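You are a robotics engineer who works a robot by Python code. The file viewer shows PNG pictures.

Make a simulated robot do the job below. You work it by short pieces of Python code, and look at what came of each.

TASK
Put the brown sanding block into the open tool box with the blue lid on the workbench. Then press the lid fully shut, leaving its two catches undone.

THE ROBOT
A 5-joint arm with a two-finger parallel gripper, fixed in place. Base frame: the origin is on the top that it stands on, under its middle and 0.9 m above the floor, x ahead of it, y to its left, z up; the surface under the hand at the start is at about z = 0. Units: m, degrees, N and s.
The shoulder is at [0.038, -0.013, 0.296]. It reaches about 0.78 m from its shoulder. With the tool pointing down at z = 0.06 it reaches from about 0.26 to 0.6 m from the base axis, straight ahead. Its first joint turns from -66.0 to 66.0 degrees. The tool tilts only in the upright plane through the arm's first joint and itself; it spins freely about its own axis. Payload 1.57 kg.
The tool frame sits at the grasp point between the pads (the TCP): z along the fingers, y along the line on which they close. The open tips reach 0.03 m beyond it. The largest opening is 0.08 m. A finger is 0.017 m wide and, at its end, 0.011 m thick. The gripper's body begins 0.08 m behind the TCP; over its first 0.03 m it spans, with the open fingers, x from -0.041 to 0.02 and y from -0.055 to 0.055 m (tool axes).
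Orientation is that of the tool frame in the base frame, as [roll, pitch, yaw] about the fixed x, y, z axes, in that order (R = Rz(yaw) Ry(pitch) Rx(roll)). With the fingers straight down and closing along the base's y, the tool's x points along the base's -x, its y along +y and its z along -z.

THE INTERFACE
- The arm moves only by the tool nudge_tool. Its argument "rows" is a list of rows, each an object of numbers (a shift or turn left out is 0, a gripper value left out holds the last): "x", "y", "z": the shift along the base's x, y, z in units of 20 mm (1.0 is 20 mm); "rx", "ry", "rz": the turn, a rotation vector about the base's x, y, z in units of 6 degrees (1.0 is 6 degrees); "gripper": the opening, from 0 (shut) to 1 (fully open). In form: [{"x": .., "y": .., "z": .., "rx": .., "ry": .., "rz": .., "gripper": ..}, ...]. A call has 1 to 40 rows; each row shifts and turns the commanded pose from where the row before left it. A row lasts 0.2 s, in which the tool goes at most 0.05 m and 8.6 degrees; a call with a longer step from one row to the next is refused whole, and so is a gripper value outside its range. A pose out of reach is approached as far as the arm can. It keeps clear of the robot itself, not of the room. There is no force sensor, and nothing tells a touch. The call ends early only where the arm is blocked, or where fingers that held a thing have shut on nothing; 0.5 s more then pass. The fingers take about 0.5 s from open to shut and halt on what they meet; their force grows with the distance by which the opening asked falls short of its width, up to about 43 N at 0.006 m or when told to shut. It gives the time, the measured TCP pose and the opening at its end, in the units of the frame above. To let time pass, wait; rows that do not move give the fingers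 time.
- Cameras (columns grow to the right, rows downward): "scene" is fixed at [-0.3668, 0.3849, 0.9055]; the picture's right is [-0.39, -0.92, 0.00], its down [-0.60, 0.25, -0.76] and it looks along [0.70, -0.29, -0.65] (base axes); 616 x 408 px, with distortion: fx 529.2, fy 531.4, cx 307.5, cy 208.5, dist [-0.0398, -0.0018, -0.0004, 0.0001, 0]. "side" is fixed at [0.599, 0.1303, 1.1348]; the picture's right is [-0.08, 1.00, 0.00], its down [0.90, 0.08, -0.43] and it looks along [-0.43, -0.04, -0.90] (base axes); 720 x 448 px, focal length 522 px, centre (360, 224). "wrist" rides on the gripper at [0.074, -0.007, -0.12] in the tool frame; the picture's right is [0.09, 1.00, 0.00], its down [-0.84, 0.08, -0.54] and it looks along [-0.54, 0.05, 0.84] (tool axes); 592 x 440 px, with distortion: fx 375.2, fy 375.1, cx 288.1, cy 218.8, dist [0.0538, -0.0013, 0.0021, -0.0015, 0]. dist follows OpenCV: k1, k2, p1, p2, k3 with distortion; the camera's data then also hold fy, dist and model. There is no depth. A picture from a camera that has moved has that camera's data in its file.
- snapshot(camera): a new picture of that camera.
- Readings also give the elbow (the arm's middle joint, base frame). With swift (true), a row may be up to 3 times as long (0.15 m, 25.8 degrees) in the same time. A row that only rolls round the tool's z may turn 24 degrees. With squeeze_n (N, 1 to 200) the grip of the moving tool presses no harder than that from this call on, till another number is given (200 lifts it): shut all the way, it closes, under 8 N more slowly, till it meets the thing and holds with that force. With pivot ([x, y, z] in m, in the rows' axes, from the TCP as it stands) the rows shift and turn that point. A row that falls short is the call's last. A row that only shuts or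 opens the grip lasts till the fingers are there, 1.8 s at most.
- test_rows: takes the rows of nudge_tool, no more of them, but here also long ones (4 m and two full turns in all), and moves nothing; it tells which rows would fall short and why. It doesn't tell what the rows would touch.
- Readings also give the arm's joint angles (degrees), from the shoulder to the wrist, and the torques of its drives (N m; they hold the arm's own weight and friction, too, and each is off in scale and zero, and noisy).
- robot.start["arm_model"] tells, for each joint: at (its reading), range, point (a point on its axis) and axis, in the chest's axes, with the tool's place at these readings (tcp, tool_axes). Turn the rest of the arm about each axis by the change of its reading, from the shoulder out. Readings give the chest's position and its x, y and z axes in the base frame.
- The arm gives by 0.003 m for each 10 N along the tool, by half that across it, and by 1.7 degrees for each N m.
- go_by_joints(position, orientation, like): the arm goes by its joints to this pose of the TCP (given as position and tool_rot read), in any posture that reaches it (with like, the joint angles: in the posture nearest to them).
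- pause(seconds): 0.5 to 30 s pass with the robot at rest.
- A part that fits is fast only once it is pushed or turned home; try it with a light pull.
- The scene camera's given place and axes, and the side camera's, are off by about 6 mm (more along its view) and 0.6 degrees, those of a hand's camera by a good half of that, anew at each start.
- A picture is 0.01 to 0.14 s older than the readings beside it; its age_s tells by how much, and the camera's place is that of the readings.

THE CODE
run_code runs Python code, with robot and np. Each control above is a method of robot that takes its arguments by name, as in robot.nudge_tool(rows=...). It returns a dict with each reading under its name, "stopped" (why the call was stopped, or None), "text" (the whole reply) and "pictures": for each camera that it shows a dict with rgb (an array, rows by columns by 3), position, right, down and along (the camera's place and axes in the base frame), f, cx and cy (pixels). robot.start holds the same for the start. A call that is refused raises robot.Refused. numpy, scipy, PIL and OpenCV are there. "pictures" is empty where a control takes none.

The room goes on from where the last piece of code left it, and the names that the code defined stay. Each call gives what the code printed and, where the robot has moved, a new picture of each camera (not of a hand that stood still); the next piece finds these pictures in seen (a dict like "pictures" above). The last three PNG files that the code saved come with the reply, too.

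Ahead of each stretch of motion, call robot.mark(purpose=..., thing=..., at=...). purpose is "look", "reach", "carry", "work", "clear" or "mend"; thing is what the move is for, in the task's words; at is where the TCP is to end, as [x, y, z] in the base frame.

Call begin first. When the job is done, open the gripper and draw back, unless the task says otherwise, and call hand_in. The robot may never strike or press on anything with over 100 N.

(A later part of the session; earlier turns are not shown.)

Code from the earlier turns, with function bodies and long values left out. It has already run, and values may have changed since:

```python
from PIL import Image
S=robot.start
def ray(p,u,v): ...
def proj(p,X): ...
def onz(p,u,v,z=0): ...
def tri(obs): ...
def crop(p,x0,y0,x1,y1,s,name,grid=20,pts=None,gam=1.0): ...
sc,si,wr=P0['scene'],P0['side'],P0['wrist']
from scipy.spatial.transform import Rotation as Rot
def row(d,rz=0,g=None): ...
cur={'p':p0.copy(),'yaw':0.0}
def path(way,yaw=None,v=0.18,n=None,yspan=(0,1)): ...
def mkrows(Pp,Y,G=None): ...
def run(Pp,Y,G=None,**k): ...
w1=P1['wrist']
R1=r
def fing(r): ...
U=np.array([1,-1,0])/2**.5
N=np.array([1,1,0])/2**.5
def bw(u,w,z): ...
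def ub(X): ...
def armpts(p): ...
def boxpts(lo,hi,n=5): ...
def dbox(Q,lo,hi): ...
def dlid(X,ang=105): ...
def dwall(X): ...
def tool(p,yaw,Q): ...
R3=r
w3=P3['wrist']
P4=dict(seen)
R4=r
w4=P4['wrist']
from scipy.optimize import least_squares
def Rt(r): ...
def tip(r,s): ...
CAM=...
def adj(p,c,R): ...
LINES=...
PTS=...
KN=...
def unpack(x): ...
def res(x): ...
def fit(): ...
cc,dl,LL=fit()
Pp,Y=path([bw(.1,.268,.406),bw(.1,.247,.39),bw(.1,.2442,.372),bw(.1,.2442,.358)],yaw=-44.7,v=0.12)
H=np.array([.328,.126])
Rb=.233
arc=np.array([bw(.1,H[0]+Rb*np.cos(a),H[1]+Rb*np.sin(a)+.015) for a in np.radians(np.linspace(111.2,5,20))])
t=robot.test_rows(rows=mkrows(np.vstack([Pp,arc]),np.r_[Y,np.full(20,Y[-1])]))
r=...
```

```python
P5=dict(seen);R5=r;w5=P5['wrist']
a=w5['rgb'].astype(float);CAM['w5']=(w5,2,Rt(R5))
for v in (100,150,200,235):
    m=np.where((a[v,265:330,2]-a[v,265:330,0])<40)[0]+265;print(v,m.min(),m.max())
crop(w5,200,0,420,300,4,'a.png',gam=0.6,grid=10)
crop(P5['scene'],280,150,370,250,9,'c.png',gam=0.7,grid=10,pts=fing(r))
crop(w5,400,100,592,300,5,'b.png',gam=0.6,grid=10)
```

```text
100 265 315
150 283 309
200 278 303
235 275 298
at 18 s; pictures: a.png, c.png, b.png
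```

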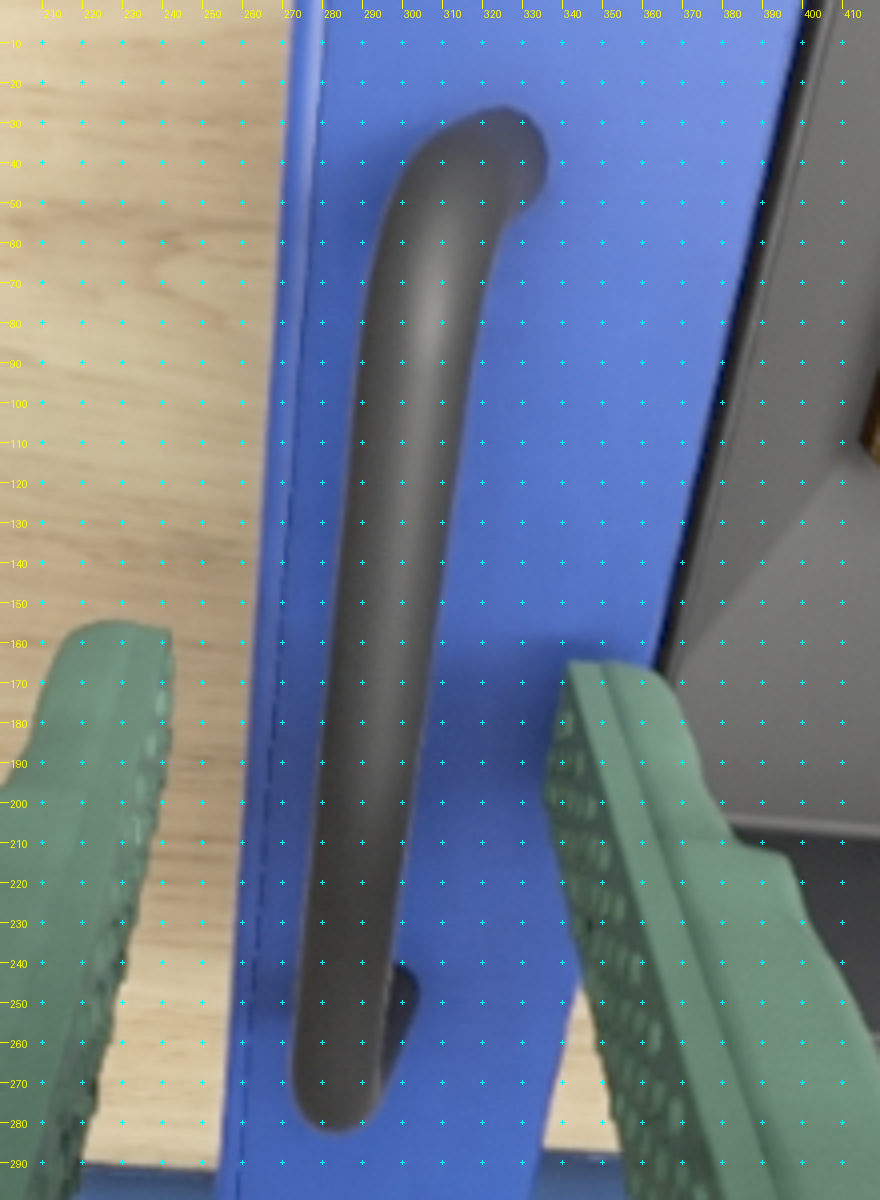

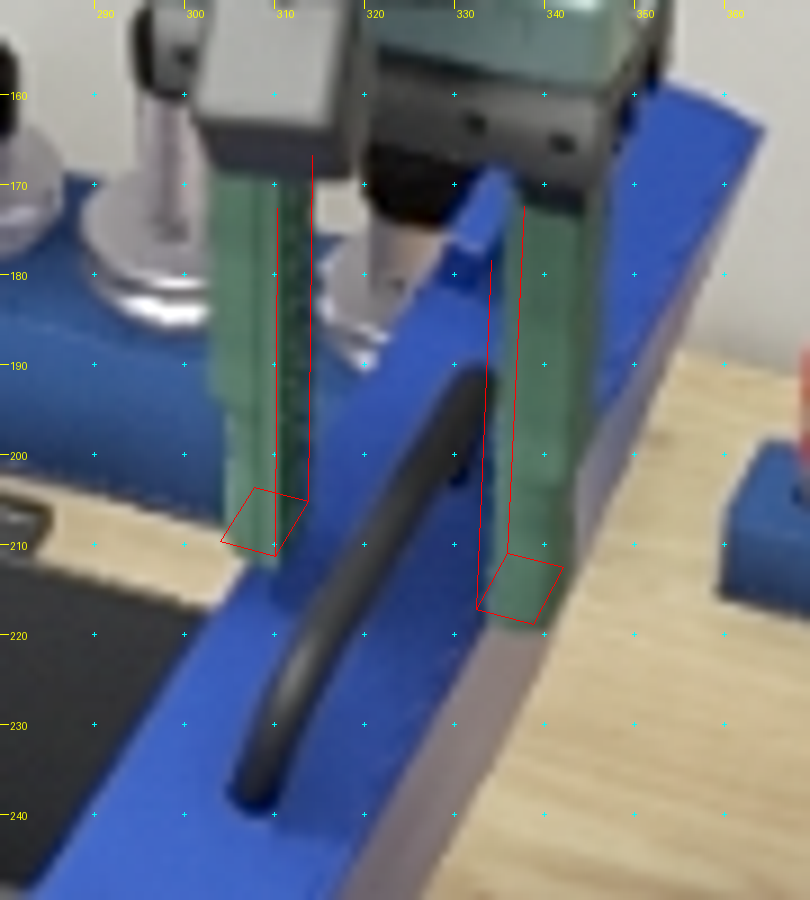

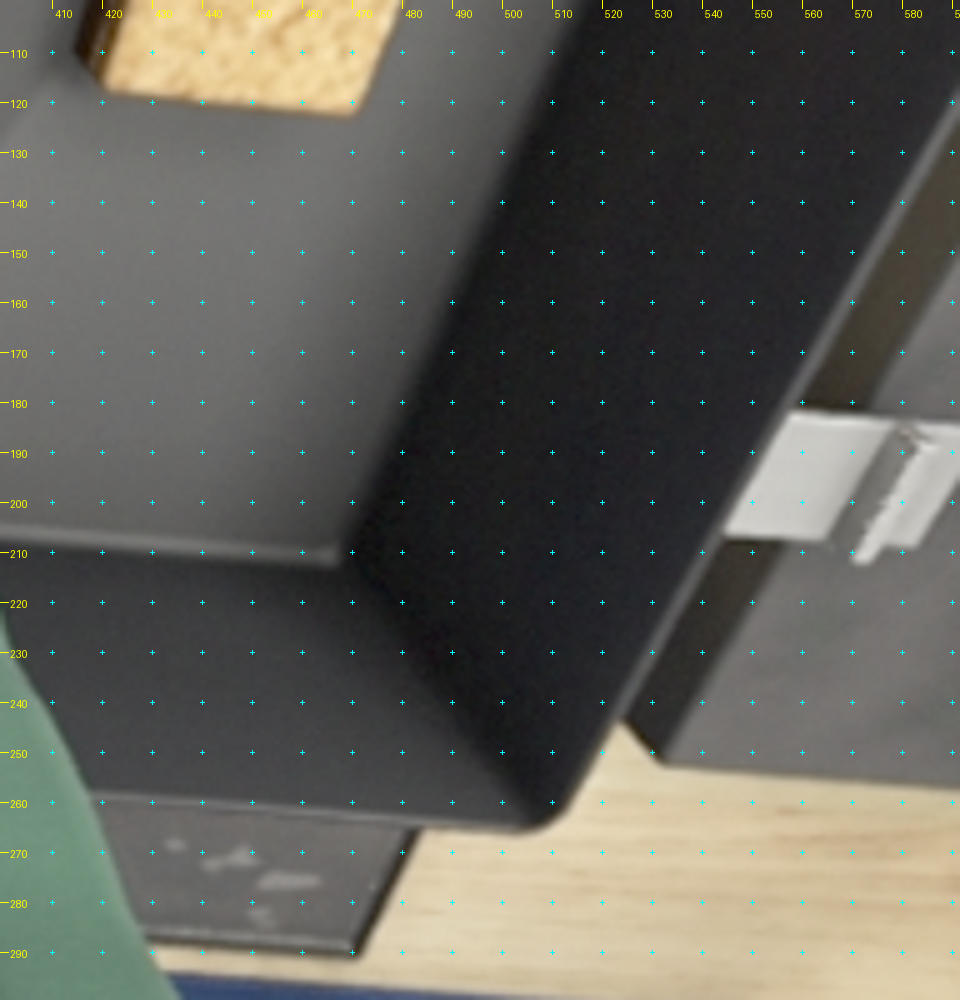

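```python
LINES['bar'][1].extend([('w5',301.5,100),('w5',296,150),('w5',290.5,200),('w5',286.5,235)])
LINES['rimtip'][1].extend([('w5',397.5,10),('w5',365,150),('w5',336,280)])
LINES['back'][1].extend([('w5',405.5,10),('w5',370.5,150)])
LINES['front'][1].extend([('w5',587.5,130),('w5',530,232)])
PTS['foot0'].append(('w5',322.5,39.5));PTS['foot1'].append(('w5',294.5,248))
KN+=[('sc',tip(R5,s),proj(sc,tip(R5,s))[0]+[.5,1.2]) for s in(1,-1)]
cc,dl,LL=fit()
for k in('bar','rimtip','toptip','front'):
    d=LL[k]-LL['hinge'];print(k,np.linalg.norm(d),np.degrees(np.arctan2(d[1],d[0])))
print(ub(R5['position']))
```

```text
[[-0.0002 -0.0039 -0.0007  0.0013 -0.0029  0.0048]
 [ 0.0004  0.0041 -0.0079  0.0012  0.0018  0.0017]
 [-0.0014 -0.0007  0.0038 -0.0046  0.0022 -0.0007]] 0.22776747439715087
[-0.  -0.8 -0.1  0.2 -0.4  0.6  0.1  0.8 -1.6  0.2  0.2  0.2 -0.7 -0.4
  1.9 -0.9  0.4 -0.1 -0.   0.5 -0.1  0.3  0.5  0.  -0.3  0.3  0.1 -0.1
 -0.3 -0.3  1.3 -0.5  0.6  0.   0.  -0.6  0.1 -0.6 -0.   0.2  0.2  0.1
 -0.7  0.1 -0.   0.7 -0.1  0.2  0.1  0.2 -0.9 -0.5  0.7 -0.6 -0.1 -0.6
 -0.3  0.  -0.2  1.1 -1.  -0.4  0.3  0.3 -0.1  1.1  0.8  0.9  0.7 -1.
  0.3 -0.1 -0.  -0.5 -0.3  0.6  0.2 -0.6 -0.1 -1.   0.3 -0.4 -0.4 -0.3
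  0.1  0.3  0.3 -0.2 -0.9 -0.1 -0.1 -0.5  0.1  0.3 -0.3 -0.2  0.   0.4
 -0.1 -0.2 -0.2 -0.4  0.3  0.5 -0.  -0.4  0.5  0.3 -0.4 -1.1 -0.5 -0.2
 -0.  -0.5 -0.3  0.  -0.   0.3  0.2  0.4  0.7  0.3  0.7  0.4  0.6  0.7
  1.   1.   0.4  0.8 -0.2  1.1  0.1  0.2  0.1  0.2  1.1  0.6 -2.2  0.6]
bar [0.2443 0.345 ] [0.0006 0.0016]
rimtip [0.276  0.3202] [0.0007 0.0017]
toptip [0.2314 0.3091] [0.001  0.0028]
hinge [0.3296 0.1284] [0.0011 0.0028]
back [0.3339 0.126 ] [0.0009 0.0021]
front [0.5292 0.1281] [0.0015 0.003 ]
foot0 [0.0497 0.2513 0.3153]
foot1 [0.1492 0.2517 0.3166]
blkL [0.2332 0.2056 0.029 ]
blkR [0.2717 0.1574 0.0285]
blkN [0.1854 0.0889 0.0298]
hin [0.1905 0.3288 0.1256]
red4 [0.5048 0.1217 0.078 ]
bar 0.23281292532278075 111.50290898365773
rimtip 0.19912614802929032 105.61888356423519
toptip 0.20563535828084348 118.54217876905102
front 0.19957328930002133 -0.08807593247404973
[0.1023 0.2446 0.3586]
at 18 s; pictures: none, as the robot has not moved
```

```python
H=np.array([.329,.127]);d=np.array([.2442,.344])-H;Rb=np.linalg.norm(d);a0=np.degrees(np.arctan2(d[1],d[0]));print(Rb,a0)
def arcp(a,off=.014):
    a=np.radians(a);w=H[0]+Rb*np.cos(a)
    return bw(.1-(w-.2442)*.004,w,H[1]+Rb*np.sin(a)+off)
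A=a0-np.cumsum([0,0,1.5,3.5,5.5,6.5,6.5,6.5,6.5,6.5,6,4.5,2.5]);print(A)
Pp=np.array([arcp(a) for a in A]);Y=np.full(len(A),cur['yaw']);print(Pp[0]-cur['p'])
robot.mark(purpose='work',thing='blue lid',at=arcp(6).tolist())
r=run(Pp,Y,G=[0]*(len(A)-1),squeeze_n=12)
print(ub(r['position']),ub(cur['p']))
```

```text
0.2329807717387853 111.34473352432286
[111.3447 111.3447 109.8447 106.3447 100.8447  94.3447  87.8447  81.3447
  74.8447  68.3447  62.3447  57.8447  55.3447]
[-0. -0.  0.]
aim [0.3964 0.2562 0.3326] -44.7 stopped None
time_s: 22.7
position: [0.3965, 0.2562, 0.3328]
tool_rot: [-180.0, 0.0, 134.9]
opening: 0.0097
joint angles: [-32.9, 24.9, 0.0, 64.3, 0.0, 90.8, 77.9]
joint torques: [0.67, -7.08, -0.32, -3.45, 0.05, 0.02, -0.24]
elbow: [0.144, 0.0956, 0.5209]
joints allow a turn about the tool's z of: [90.0, -250.0]
chest position: [0.0, -0.0001, 0.2954]
chest axes: [[1.0, 0.0, 0.0], [0.0, 1.0, 0.0], [0.0, 0.0, 1.0]]
[0.0992 0.4615 0.3328] [0.0991 0.4615 0.3326]
at 23 s; pictures: scene, wrist, side
```

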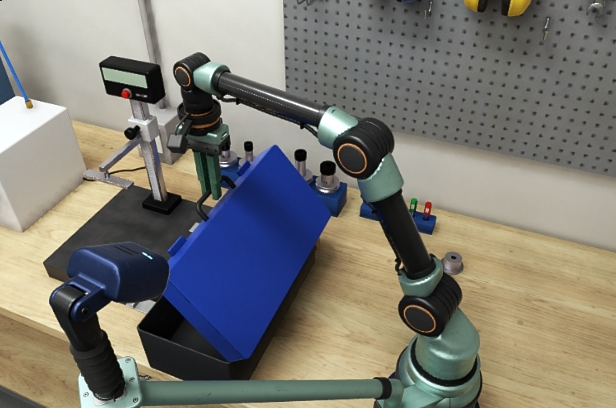

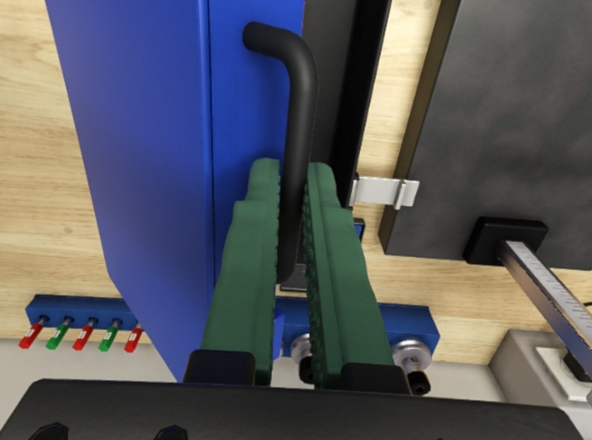

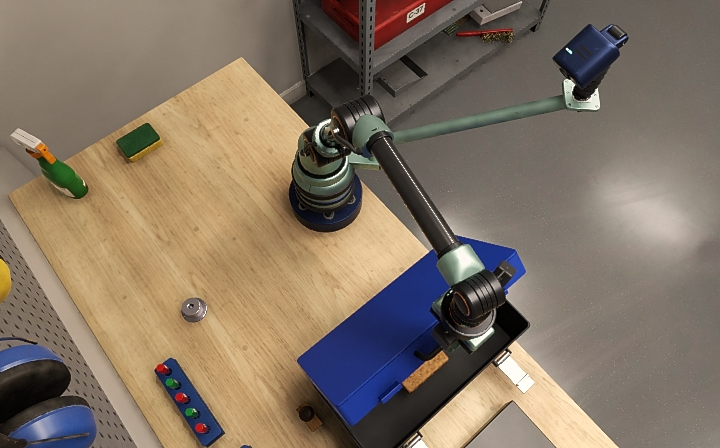

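```python
P6=dict(seen);R6=r
def pair(pa,pb,box,s,name,gam=.7):
    crop(pa,*box,s,'t1.png',grid=10,gam=gam);crop(pb,*box,s,'t2.png',grid=10,gam=gam)
    im=np.hstack([np.array(Image.open('t1.png')),np.array(Image.open('t2.png'))])
    import os;os.remove('t1.png');os.remove('t2.png');Image.fromarray(im).save(name)
pair(P5['scene'],P6['scene'],(125,305,195,385),8,'a.png')
pair(P5['side'],P6['side'],(470,300,545,400),8,'b.png')
pair(P5['side'],P6['side'],(295,360,430,448),5,'c.png')
```

```text
at 23 s; pictures: a.png, b.png, c.png
```

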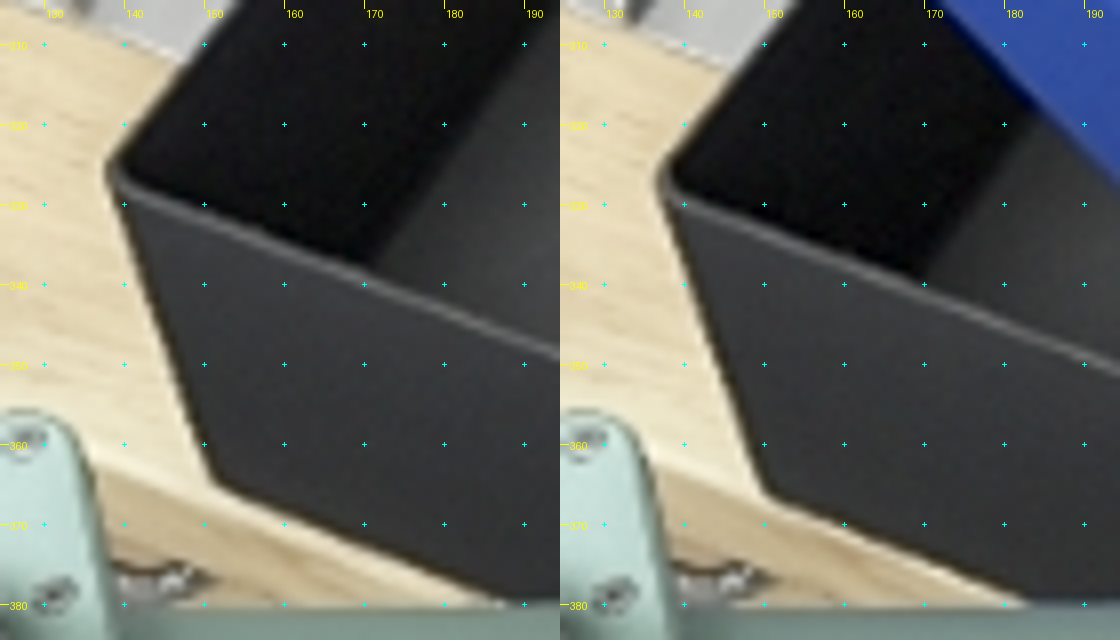

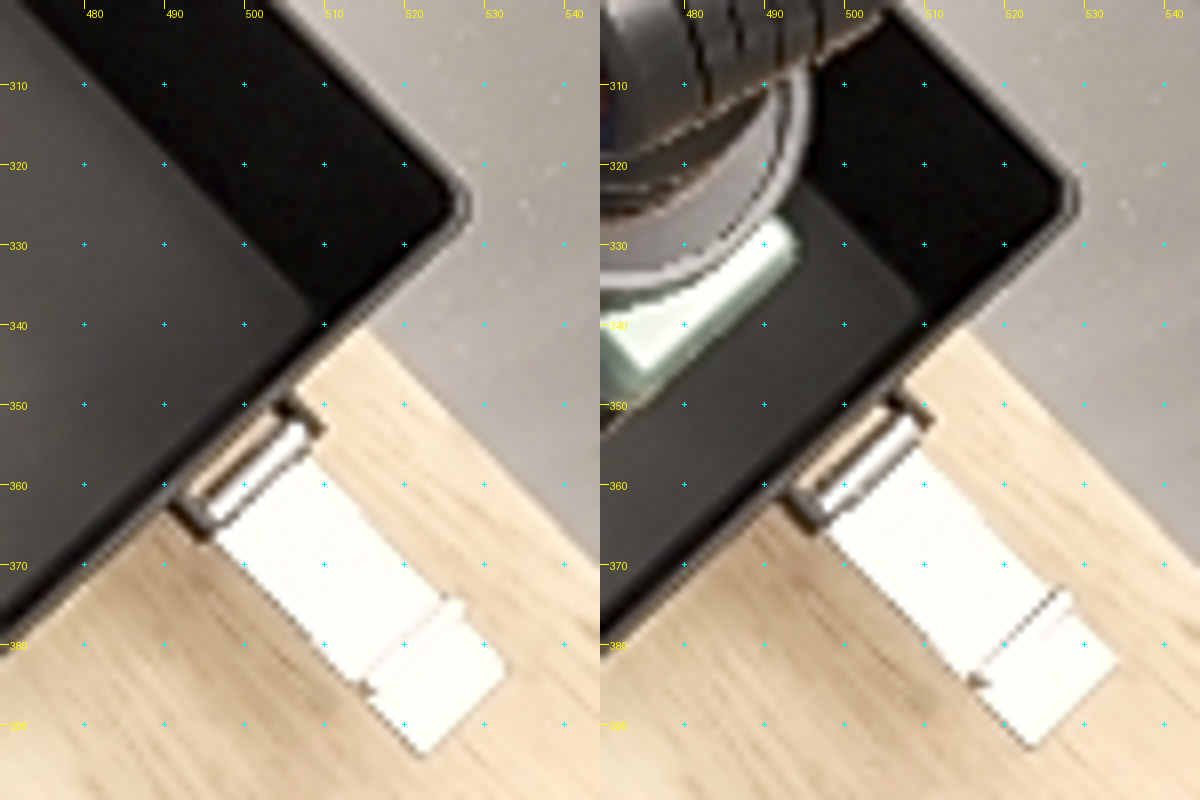

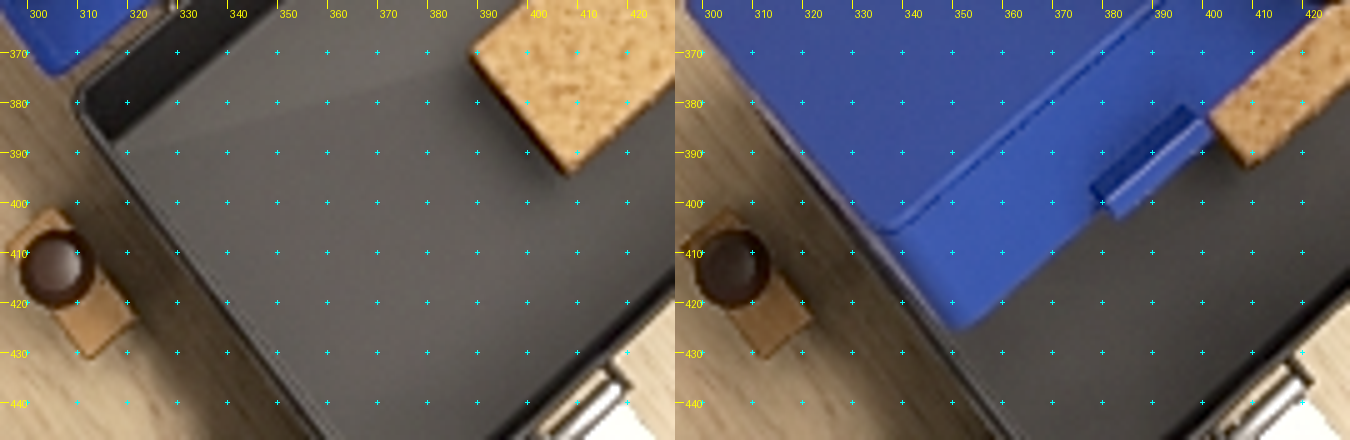

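```python
a1=A[-1]
st=np.array([0,2.5,4.5,6.5,6.5,6.5,6.5,5.5,4.5,3,1.8,1.0]);A=a1-np.cumsum(st)*(a1-6.8)/st.sum()
Pp=np.array([arcp(a) for a in A]);Y=np.full(len(A),cur['yaw'])
robot.mark(purpose='work',thing='blue lid',at=Pp[-1].tolist())
r=run(Pp,Y)
print(ub(r['position']),ub(cur['p']))
```

```text
aim [0.466  0.3264 0.1686] -44.7 stopped None
time_s: 25.2
position: [0.4663, 0.3244, 0.169]
tool_rot: [179.9, 0.0, 134.9]
opening: 0.0097
joint angles: [-34.9, 55.8, 0.0, 45.7, 0.0, 78.5, 79.9]
joint torques: [-0.67, -8.99, -0.25, -4.08, 0.07, 0.45, -0.2]
elbow: [0.2172, 0.1522, 0.4231]
joints allow a turn about the tool's z of: [90.0, -250.0]
chest position: [0.0, -0.0001, 0.2954]
chest axes: [[1.0, 0.0, 0.0], [0.0, 1.0, 0.0], [0.0, 0.0, 1.0]]
[0.1003 0.5591 0.169 ] [0.0987 0.5603 0.1686]
at 25 s; pictures: scene, wrist, side
```

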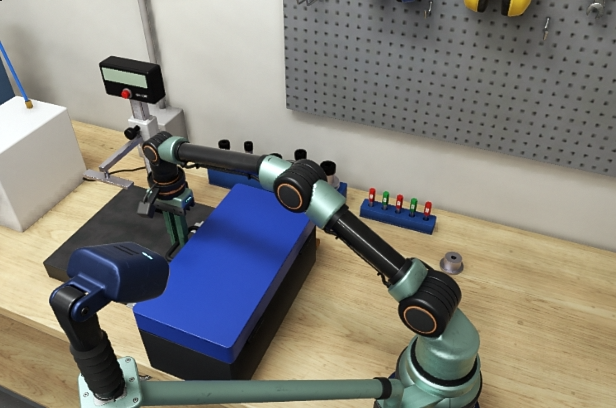

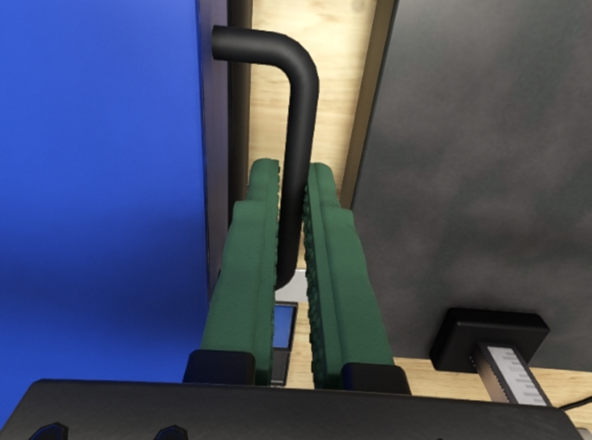

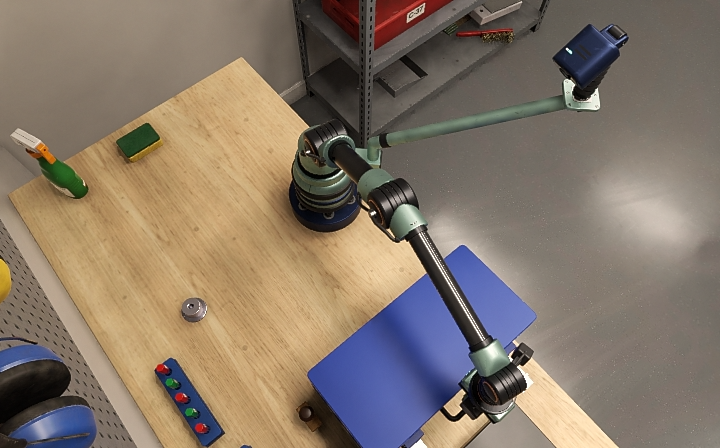

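```python
P7=dict(seen);R7=r
def A_(p,i,r=None): return adj(p,cc[i],np.eye(3) if r is None else Rt(r))
s7,d7,w7=A_(P7['scene'],0),A_(P7['side'],1),A_(P7['wrist'],2,r)
pair(P6['scene'],P7['scene'],(125,295,195,385),8,'a.png',gam=.6)
crop(s7,120,280,270,390,8,'b.png',gam=.55,grid=10)
crop(w7,170,0,370,330,3,'c.png',gam=.55,grid=10)
print(ub(tri([(s7,132,308),(d7,538,315)])[0]),ub(tri([(s7,232,349),(d7,463.5,243.5)])[0]))
```

```text
[-0.1     0.5252  0.1772] [-0.1012  0.3285  0.1657]
at 25 s; pictures: a.png, b.png, c.png
```

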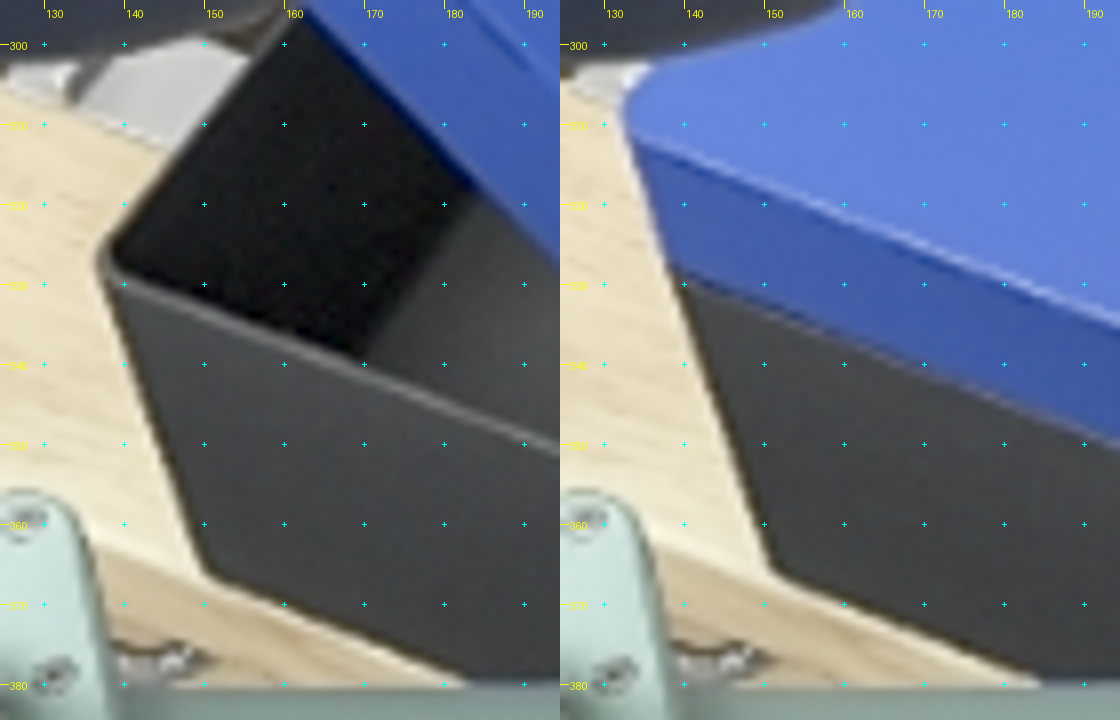

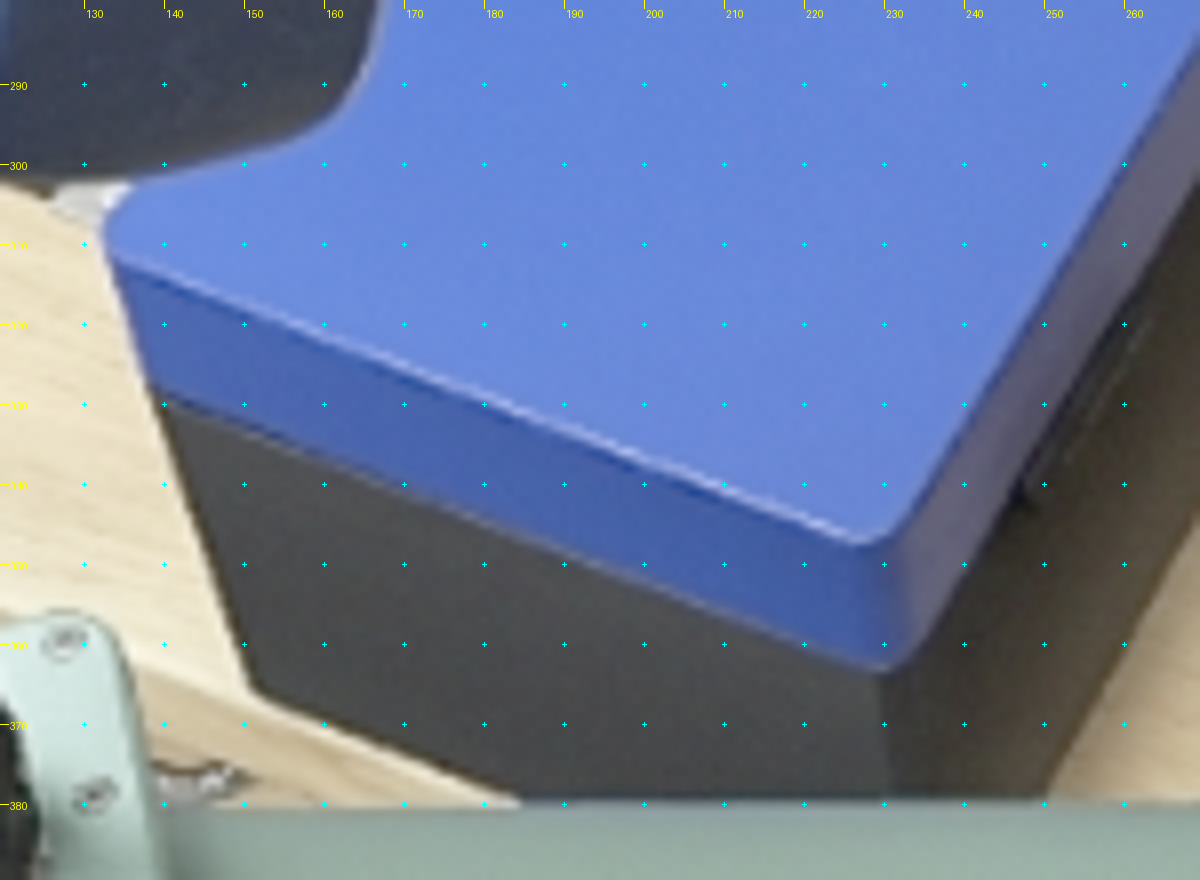

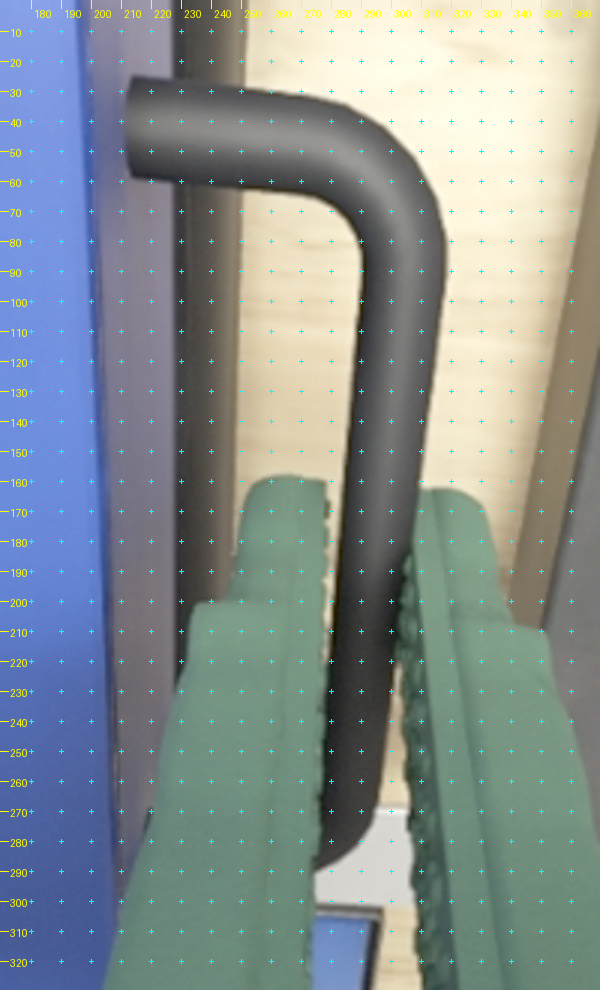

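```python
u0,w0,z0=ub(cur['p'])
robot.mark(purpose='work',thing='blue lid',at=bw(u0,.503,.199).tolist())
WZ=[(w0,z0),(w0,z0),(w0+.0005,.18),(w0+.0005,.202),(.557,.221),(.54,.229),(.518,.228),(.505,.219),(.503,.21),(.503,.204),(.503,.199)]
Pp=np.array([bw(u0,*q) for q in WZ]);Y=np.full(len(Pp),cur['yaw'])
r=run(Pp,Y,G=[.22]*(len(Pp)-1))
print(ub(r['position']),ub(cur['p']))
```

```text
aim [0.4255 0.2859 0.199 ] -44.7 stopped None
time_s: 27.8
position: [0.4267, 0.2837, 0.1993]
tool_rot: [-180.0, 0.0, 135.2]
opening: 0.0178
joint angles: [-33.6, 37.8, 0.0, 70.1, 0.0, 72.0, 78.4]
joint torques: [-0.23, -6.59, -0.26, -2.78, 0.05, -0.14, 0.0]
elbow: [0.1799, 0.1202, 0.4852]
joints allow a turn about the tool's z of: [90.0, -250.0]
chest position: [0.0, -0.0001, 0.2954]
chest axes: [[1.0, 0.0, 0.0], [0.0, 1.0, 0.0], [0.0, 0.0, 1.0]]
[0.1011 0.5023 0.1993] [0.0987 0.503  0.199 ]
at 28 s; pictures: scene, wrist, side
```

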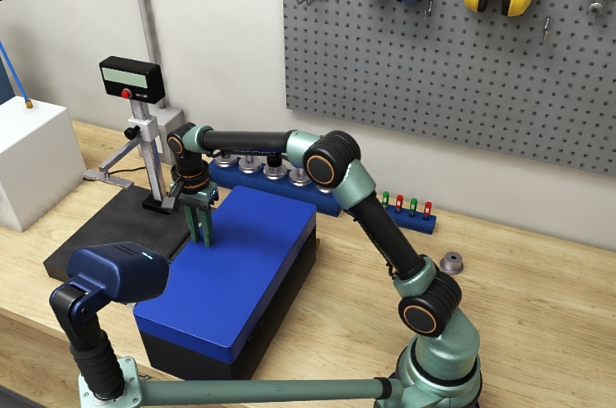

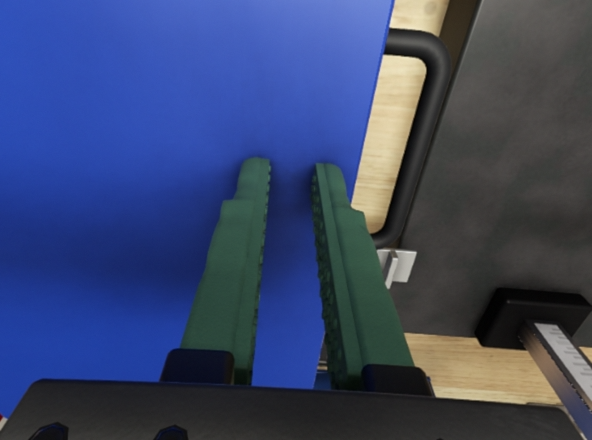

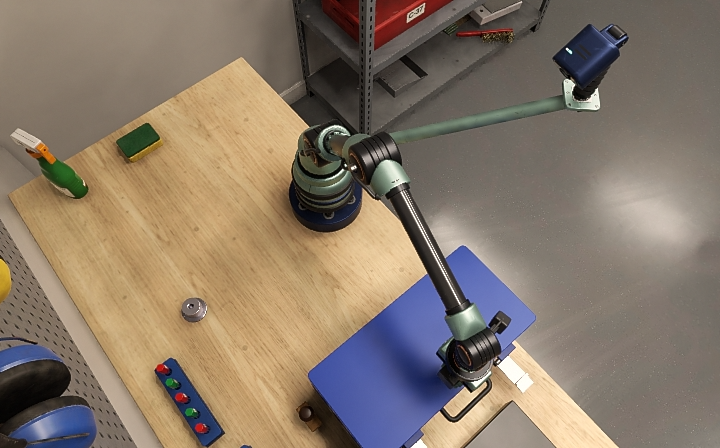

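```python
P8=dict(seen);R8=r
robot.mark(purpose='work',thing='blue lid',at=bw(u0,.503,.193).tolist())
Pp=np.array([bw(u0,.503,z) for z in (.199,.196,.193)]);Y=np.full(3,cur['yaw'])
r=run(Pp,Y)
print(ub(r['position']),ub(cur['p']))
P9=r['pictures']
if 'scene' in P9: pair(P7['scene'],P9['scene'],(125,295,195,385),8,'a.png',gam=.6)
```

```text
aim [0.4255 0.2859 0.193 ] -44.7 stopped None
time_s: 28.4
position: [0.4268, 0.2838, 0.1993]
tool_rot: [-180.0, 0.0, 135.2]
opening: 0.0181
joint angles: [-33.6, 37.8, 0.0, 70.2, 0.0, 71.9, 78.5]
joint torques: [-1.21, -0.55, -0.35, -0.36, 0.05, -0.65, 0.02]
elbow: [0.1799, 0.1202, 0.4852]
joints allow a turn about the tool's z of: [90.0, -250.0]
chest position: [0.0, -0.0001, 0.2954]
chest axes: [[1.0, 0.0, 0.0002], [0.0, 1.0, 0.0001], [-0.0002, -0.0001, 1.0]]
[0.1011 0.5025 0.1993] [0.0987 0.503  0.193 ]
at 28 s; pictures: scene, wrist, side
```

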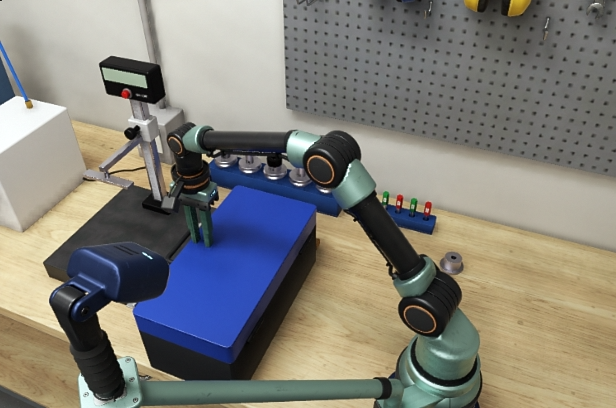

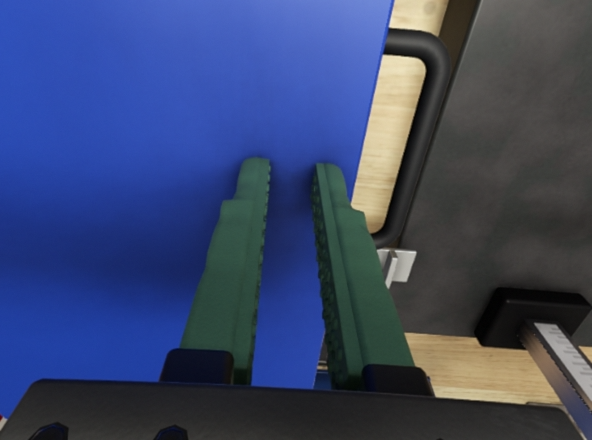

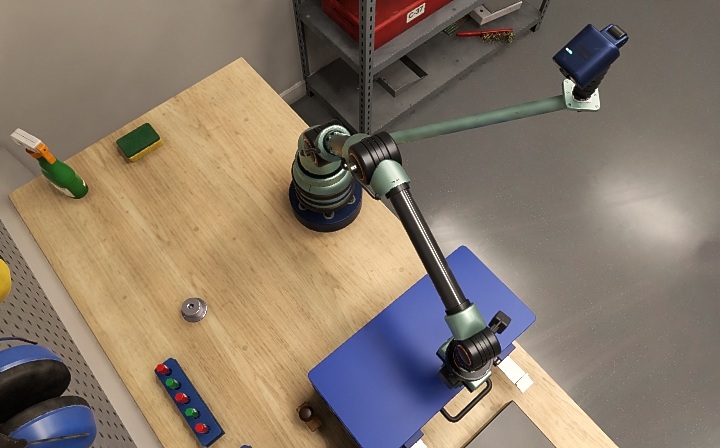

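```python
P9=dict(seen)
pair(P7['scene'],P9['scene'],(125,295,195,385),8,'a.png',gam=.55)
crop(P9['scene'],120,290,270,390,8,'b.png',gam=.55,grid=10)
def edge(p,c,lo,hi):
    a=p['rgb'][lo:hi,c-1:c+2].astype(float).mean(1);b=a[:,2]-a[:,0];h=(b[:2].mean()+b[-2:].mean())/2
    i=np.where((b[:-1]>h)&(b[1:]<=h))[0][-1];return lo+i+(b[i]-h)/(b[i]-b[i+1])
for c in (145,160,180,200,220):
    m=int(328+(c-138)*.385)
    g=P6['scene']['rgb'][m-5:m+6,c-1:c+2,0].astype(float).mean(1)
    g0=P5['scene']['rgb'][m-5:m+6,c-1:c+2,0].astype(float).mean(1)
    def pk(g): i=int(np.clip(g.argmax(),1,9));return m-5+i+.5*(g[i-1]-g[i+1])/(g[i-1]-2*g[i]+g[i+1])
    print(c,round(pk(g0),1),round(pk(g),1),round(edge(P7['scene'],c,m-6,m+7),1),round(edge(P9['scene'],c,m-6,m+7),1))
```

```text
145 330.2 332.1 330.5 332.0
160 336.0 337.7 336.4 337.7
180 343.3 345.2 344.1 345.3
200 351.0 352.9 352.0 352.7
220 358.5 360.5 360.0 360.3
at 28 s; pictures: a.png, b.png
```

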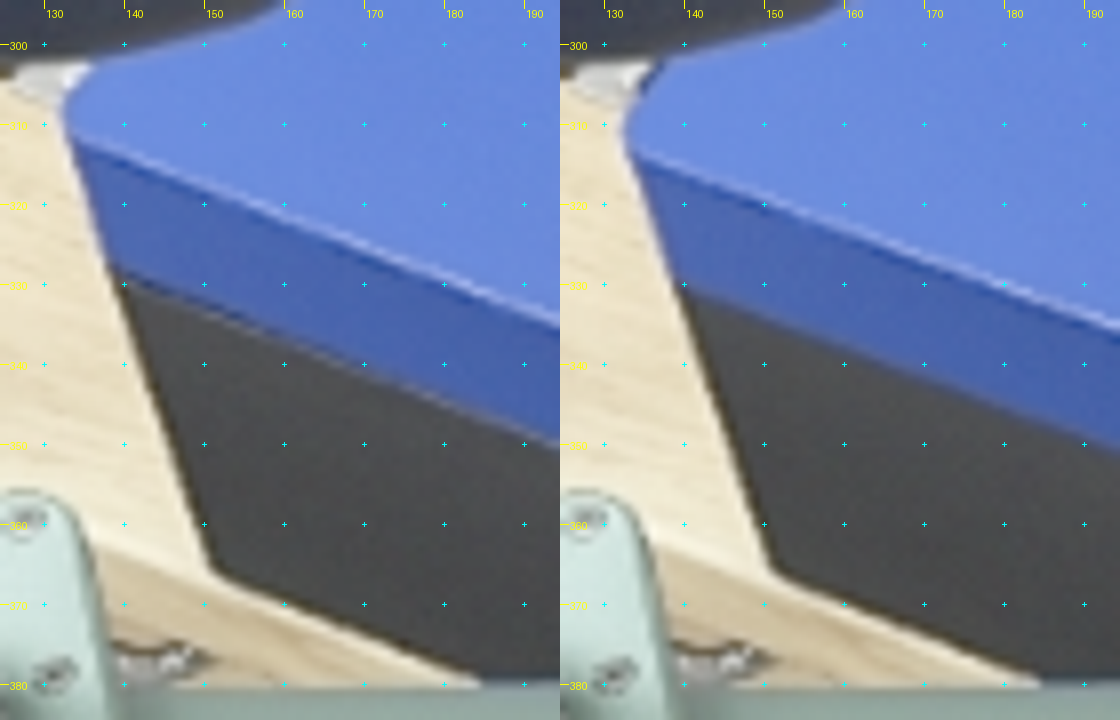

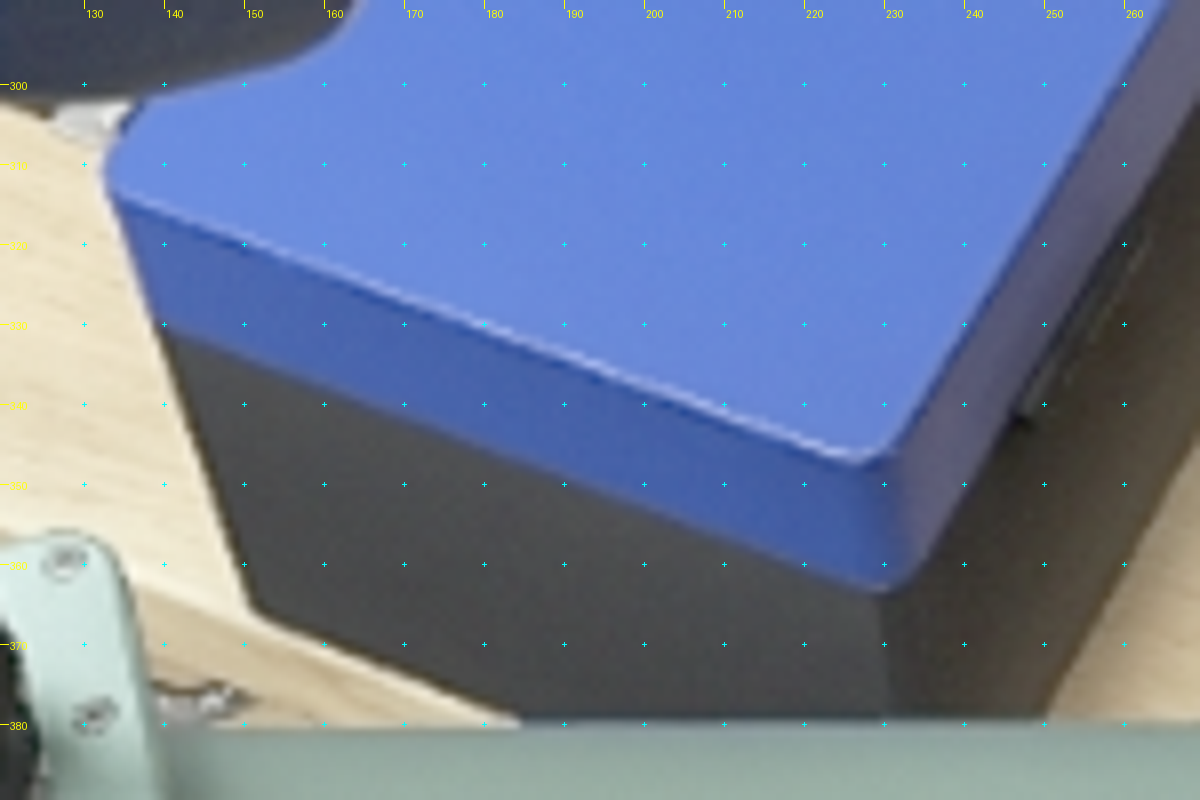

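```python
robot.mark(purpose='clear',thing='blue lid',at=bw(u0,.44,.34).tolist())
Pp,Y=path([bw(u0,.503,.23),bw(u0,.44,.34)],v=0.18)
G=[float(np.clip(.22+(p[2]-.21)/.1*.78,.22,1)) for p in Pp[1:]]
r=run(Pp,Y,G)
```

```text
aim [0.3809 0.2413 0.34  ] -44.7 stopped None
time_s: 30.3
position: [0.3817, 0.2403, 0.3403]
tool_rot: [-180.0, 0.0, 135.2]
opening: 0.0797
joint angles: [-32.2, 19.3, 0.0, 70.6, 0.0, 90.0, 77.0]
joint torques: [-0.13, -5.81, -0.29, -3.97, 0.03, 0.08, 0.0]
elbow: [0.1251, 0.0842, 0.5313]
joints allow a turn about the tool's z of: [90.0, -250.0]
chest position: [0.0, -0.0001, 0.2954]
chest axes: [[1.0, 0.0, 0.0], [0.0, 1.0, 0.0], [0.0, 0.0, 1.0]]
at 30 s; pictures: scene, wrist, side
```

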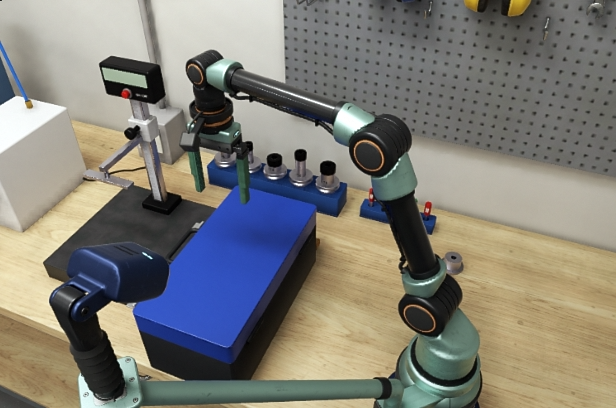

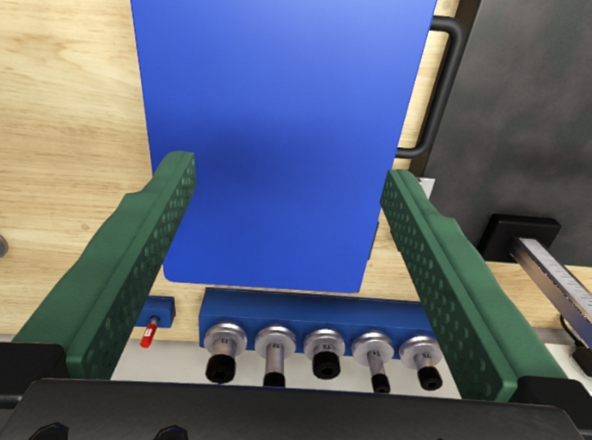

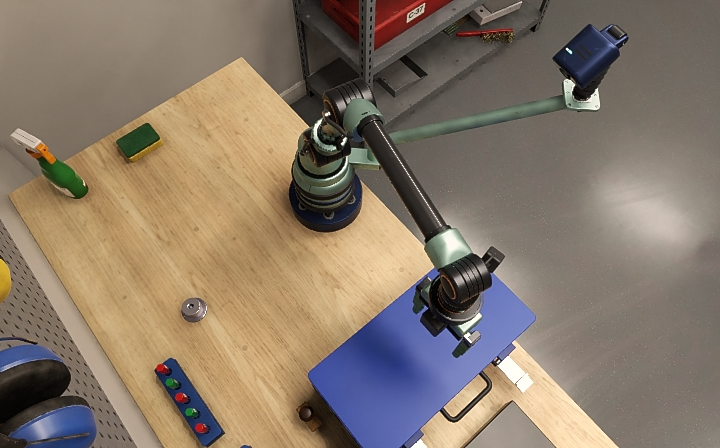

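```python
PA=dict(seen)
for c in (145,160,180,200,220):
    m=int(328+(c-138)*.385);print(c,round(edge(P9['scene'],c,m-6,m+7),1),round(edge(PA['scene'],c,m-6,m+7),1))
pair(sc,PA['scene'],(100,120,460,400),2,'a.png',gam=.7)
pair(si,PA['side'],(280,230,560,448),3,'b.png',gam=.7)
```

```text
145 332.0 332.0
160 337.7 337.7
180 345.3 345.2
200 352.7 352.7
220 360.3 360.2
at 30 s; pictures: a.png, b.png
```

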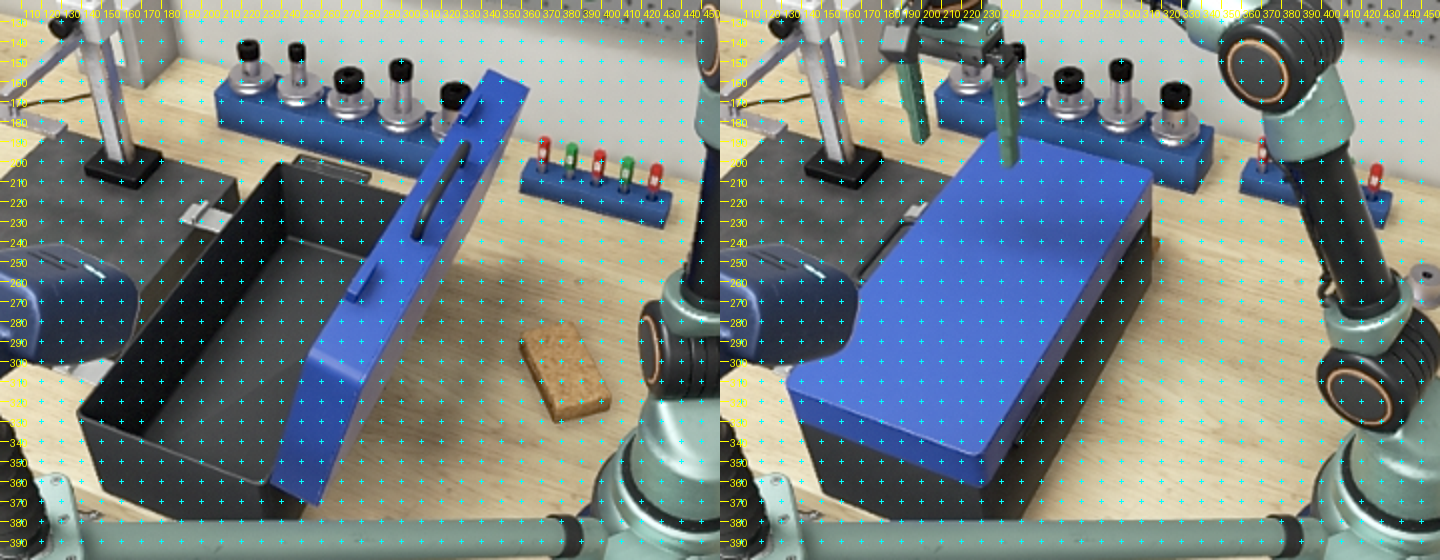

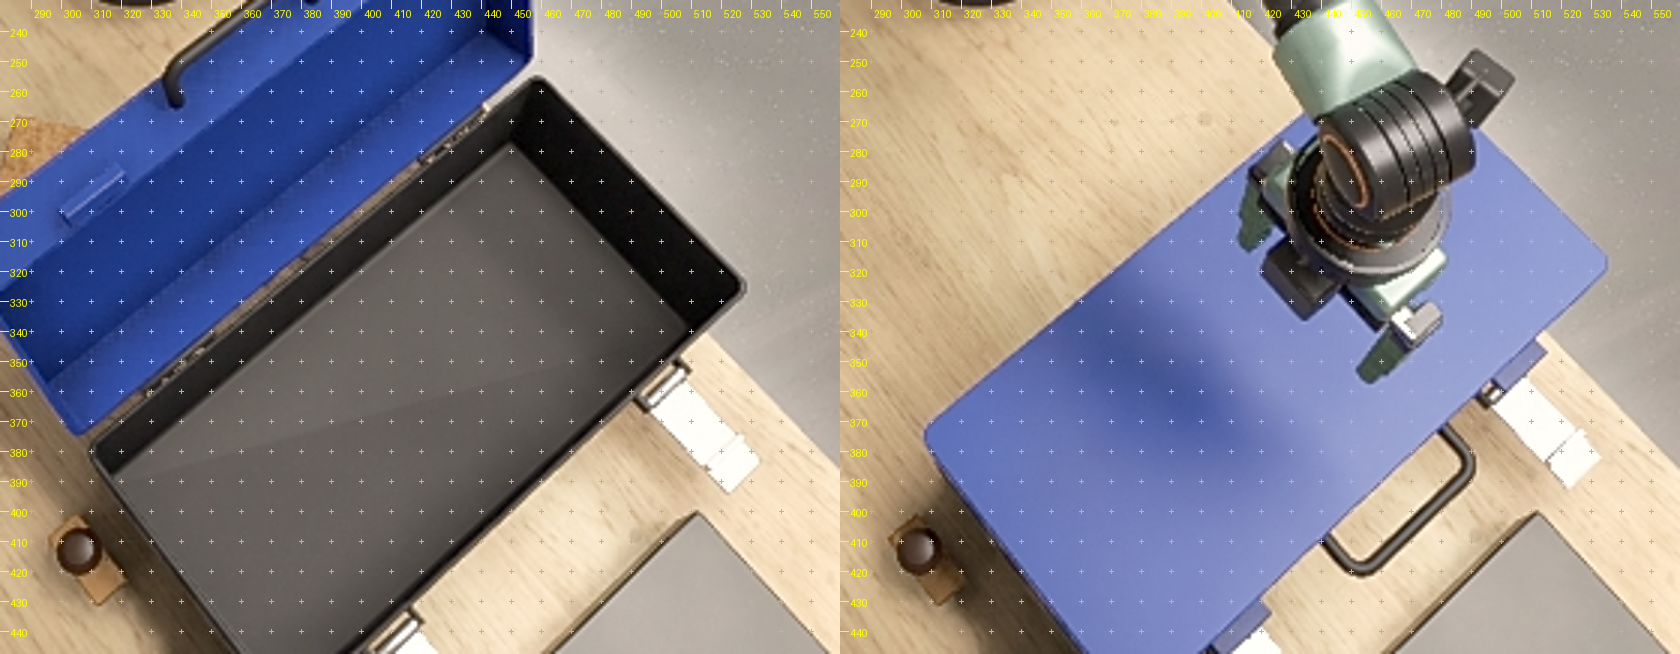

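Request:
hand_in()

```text
Handed in.
```

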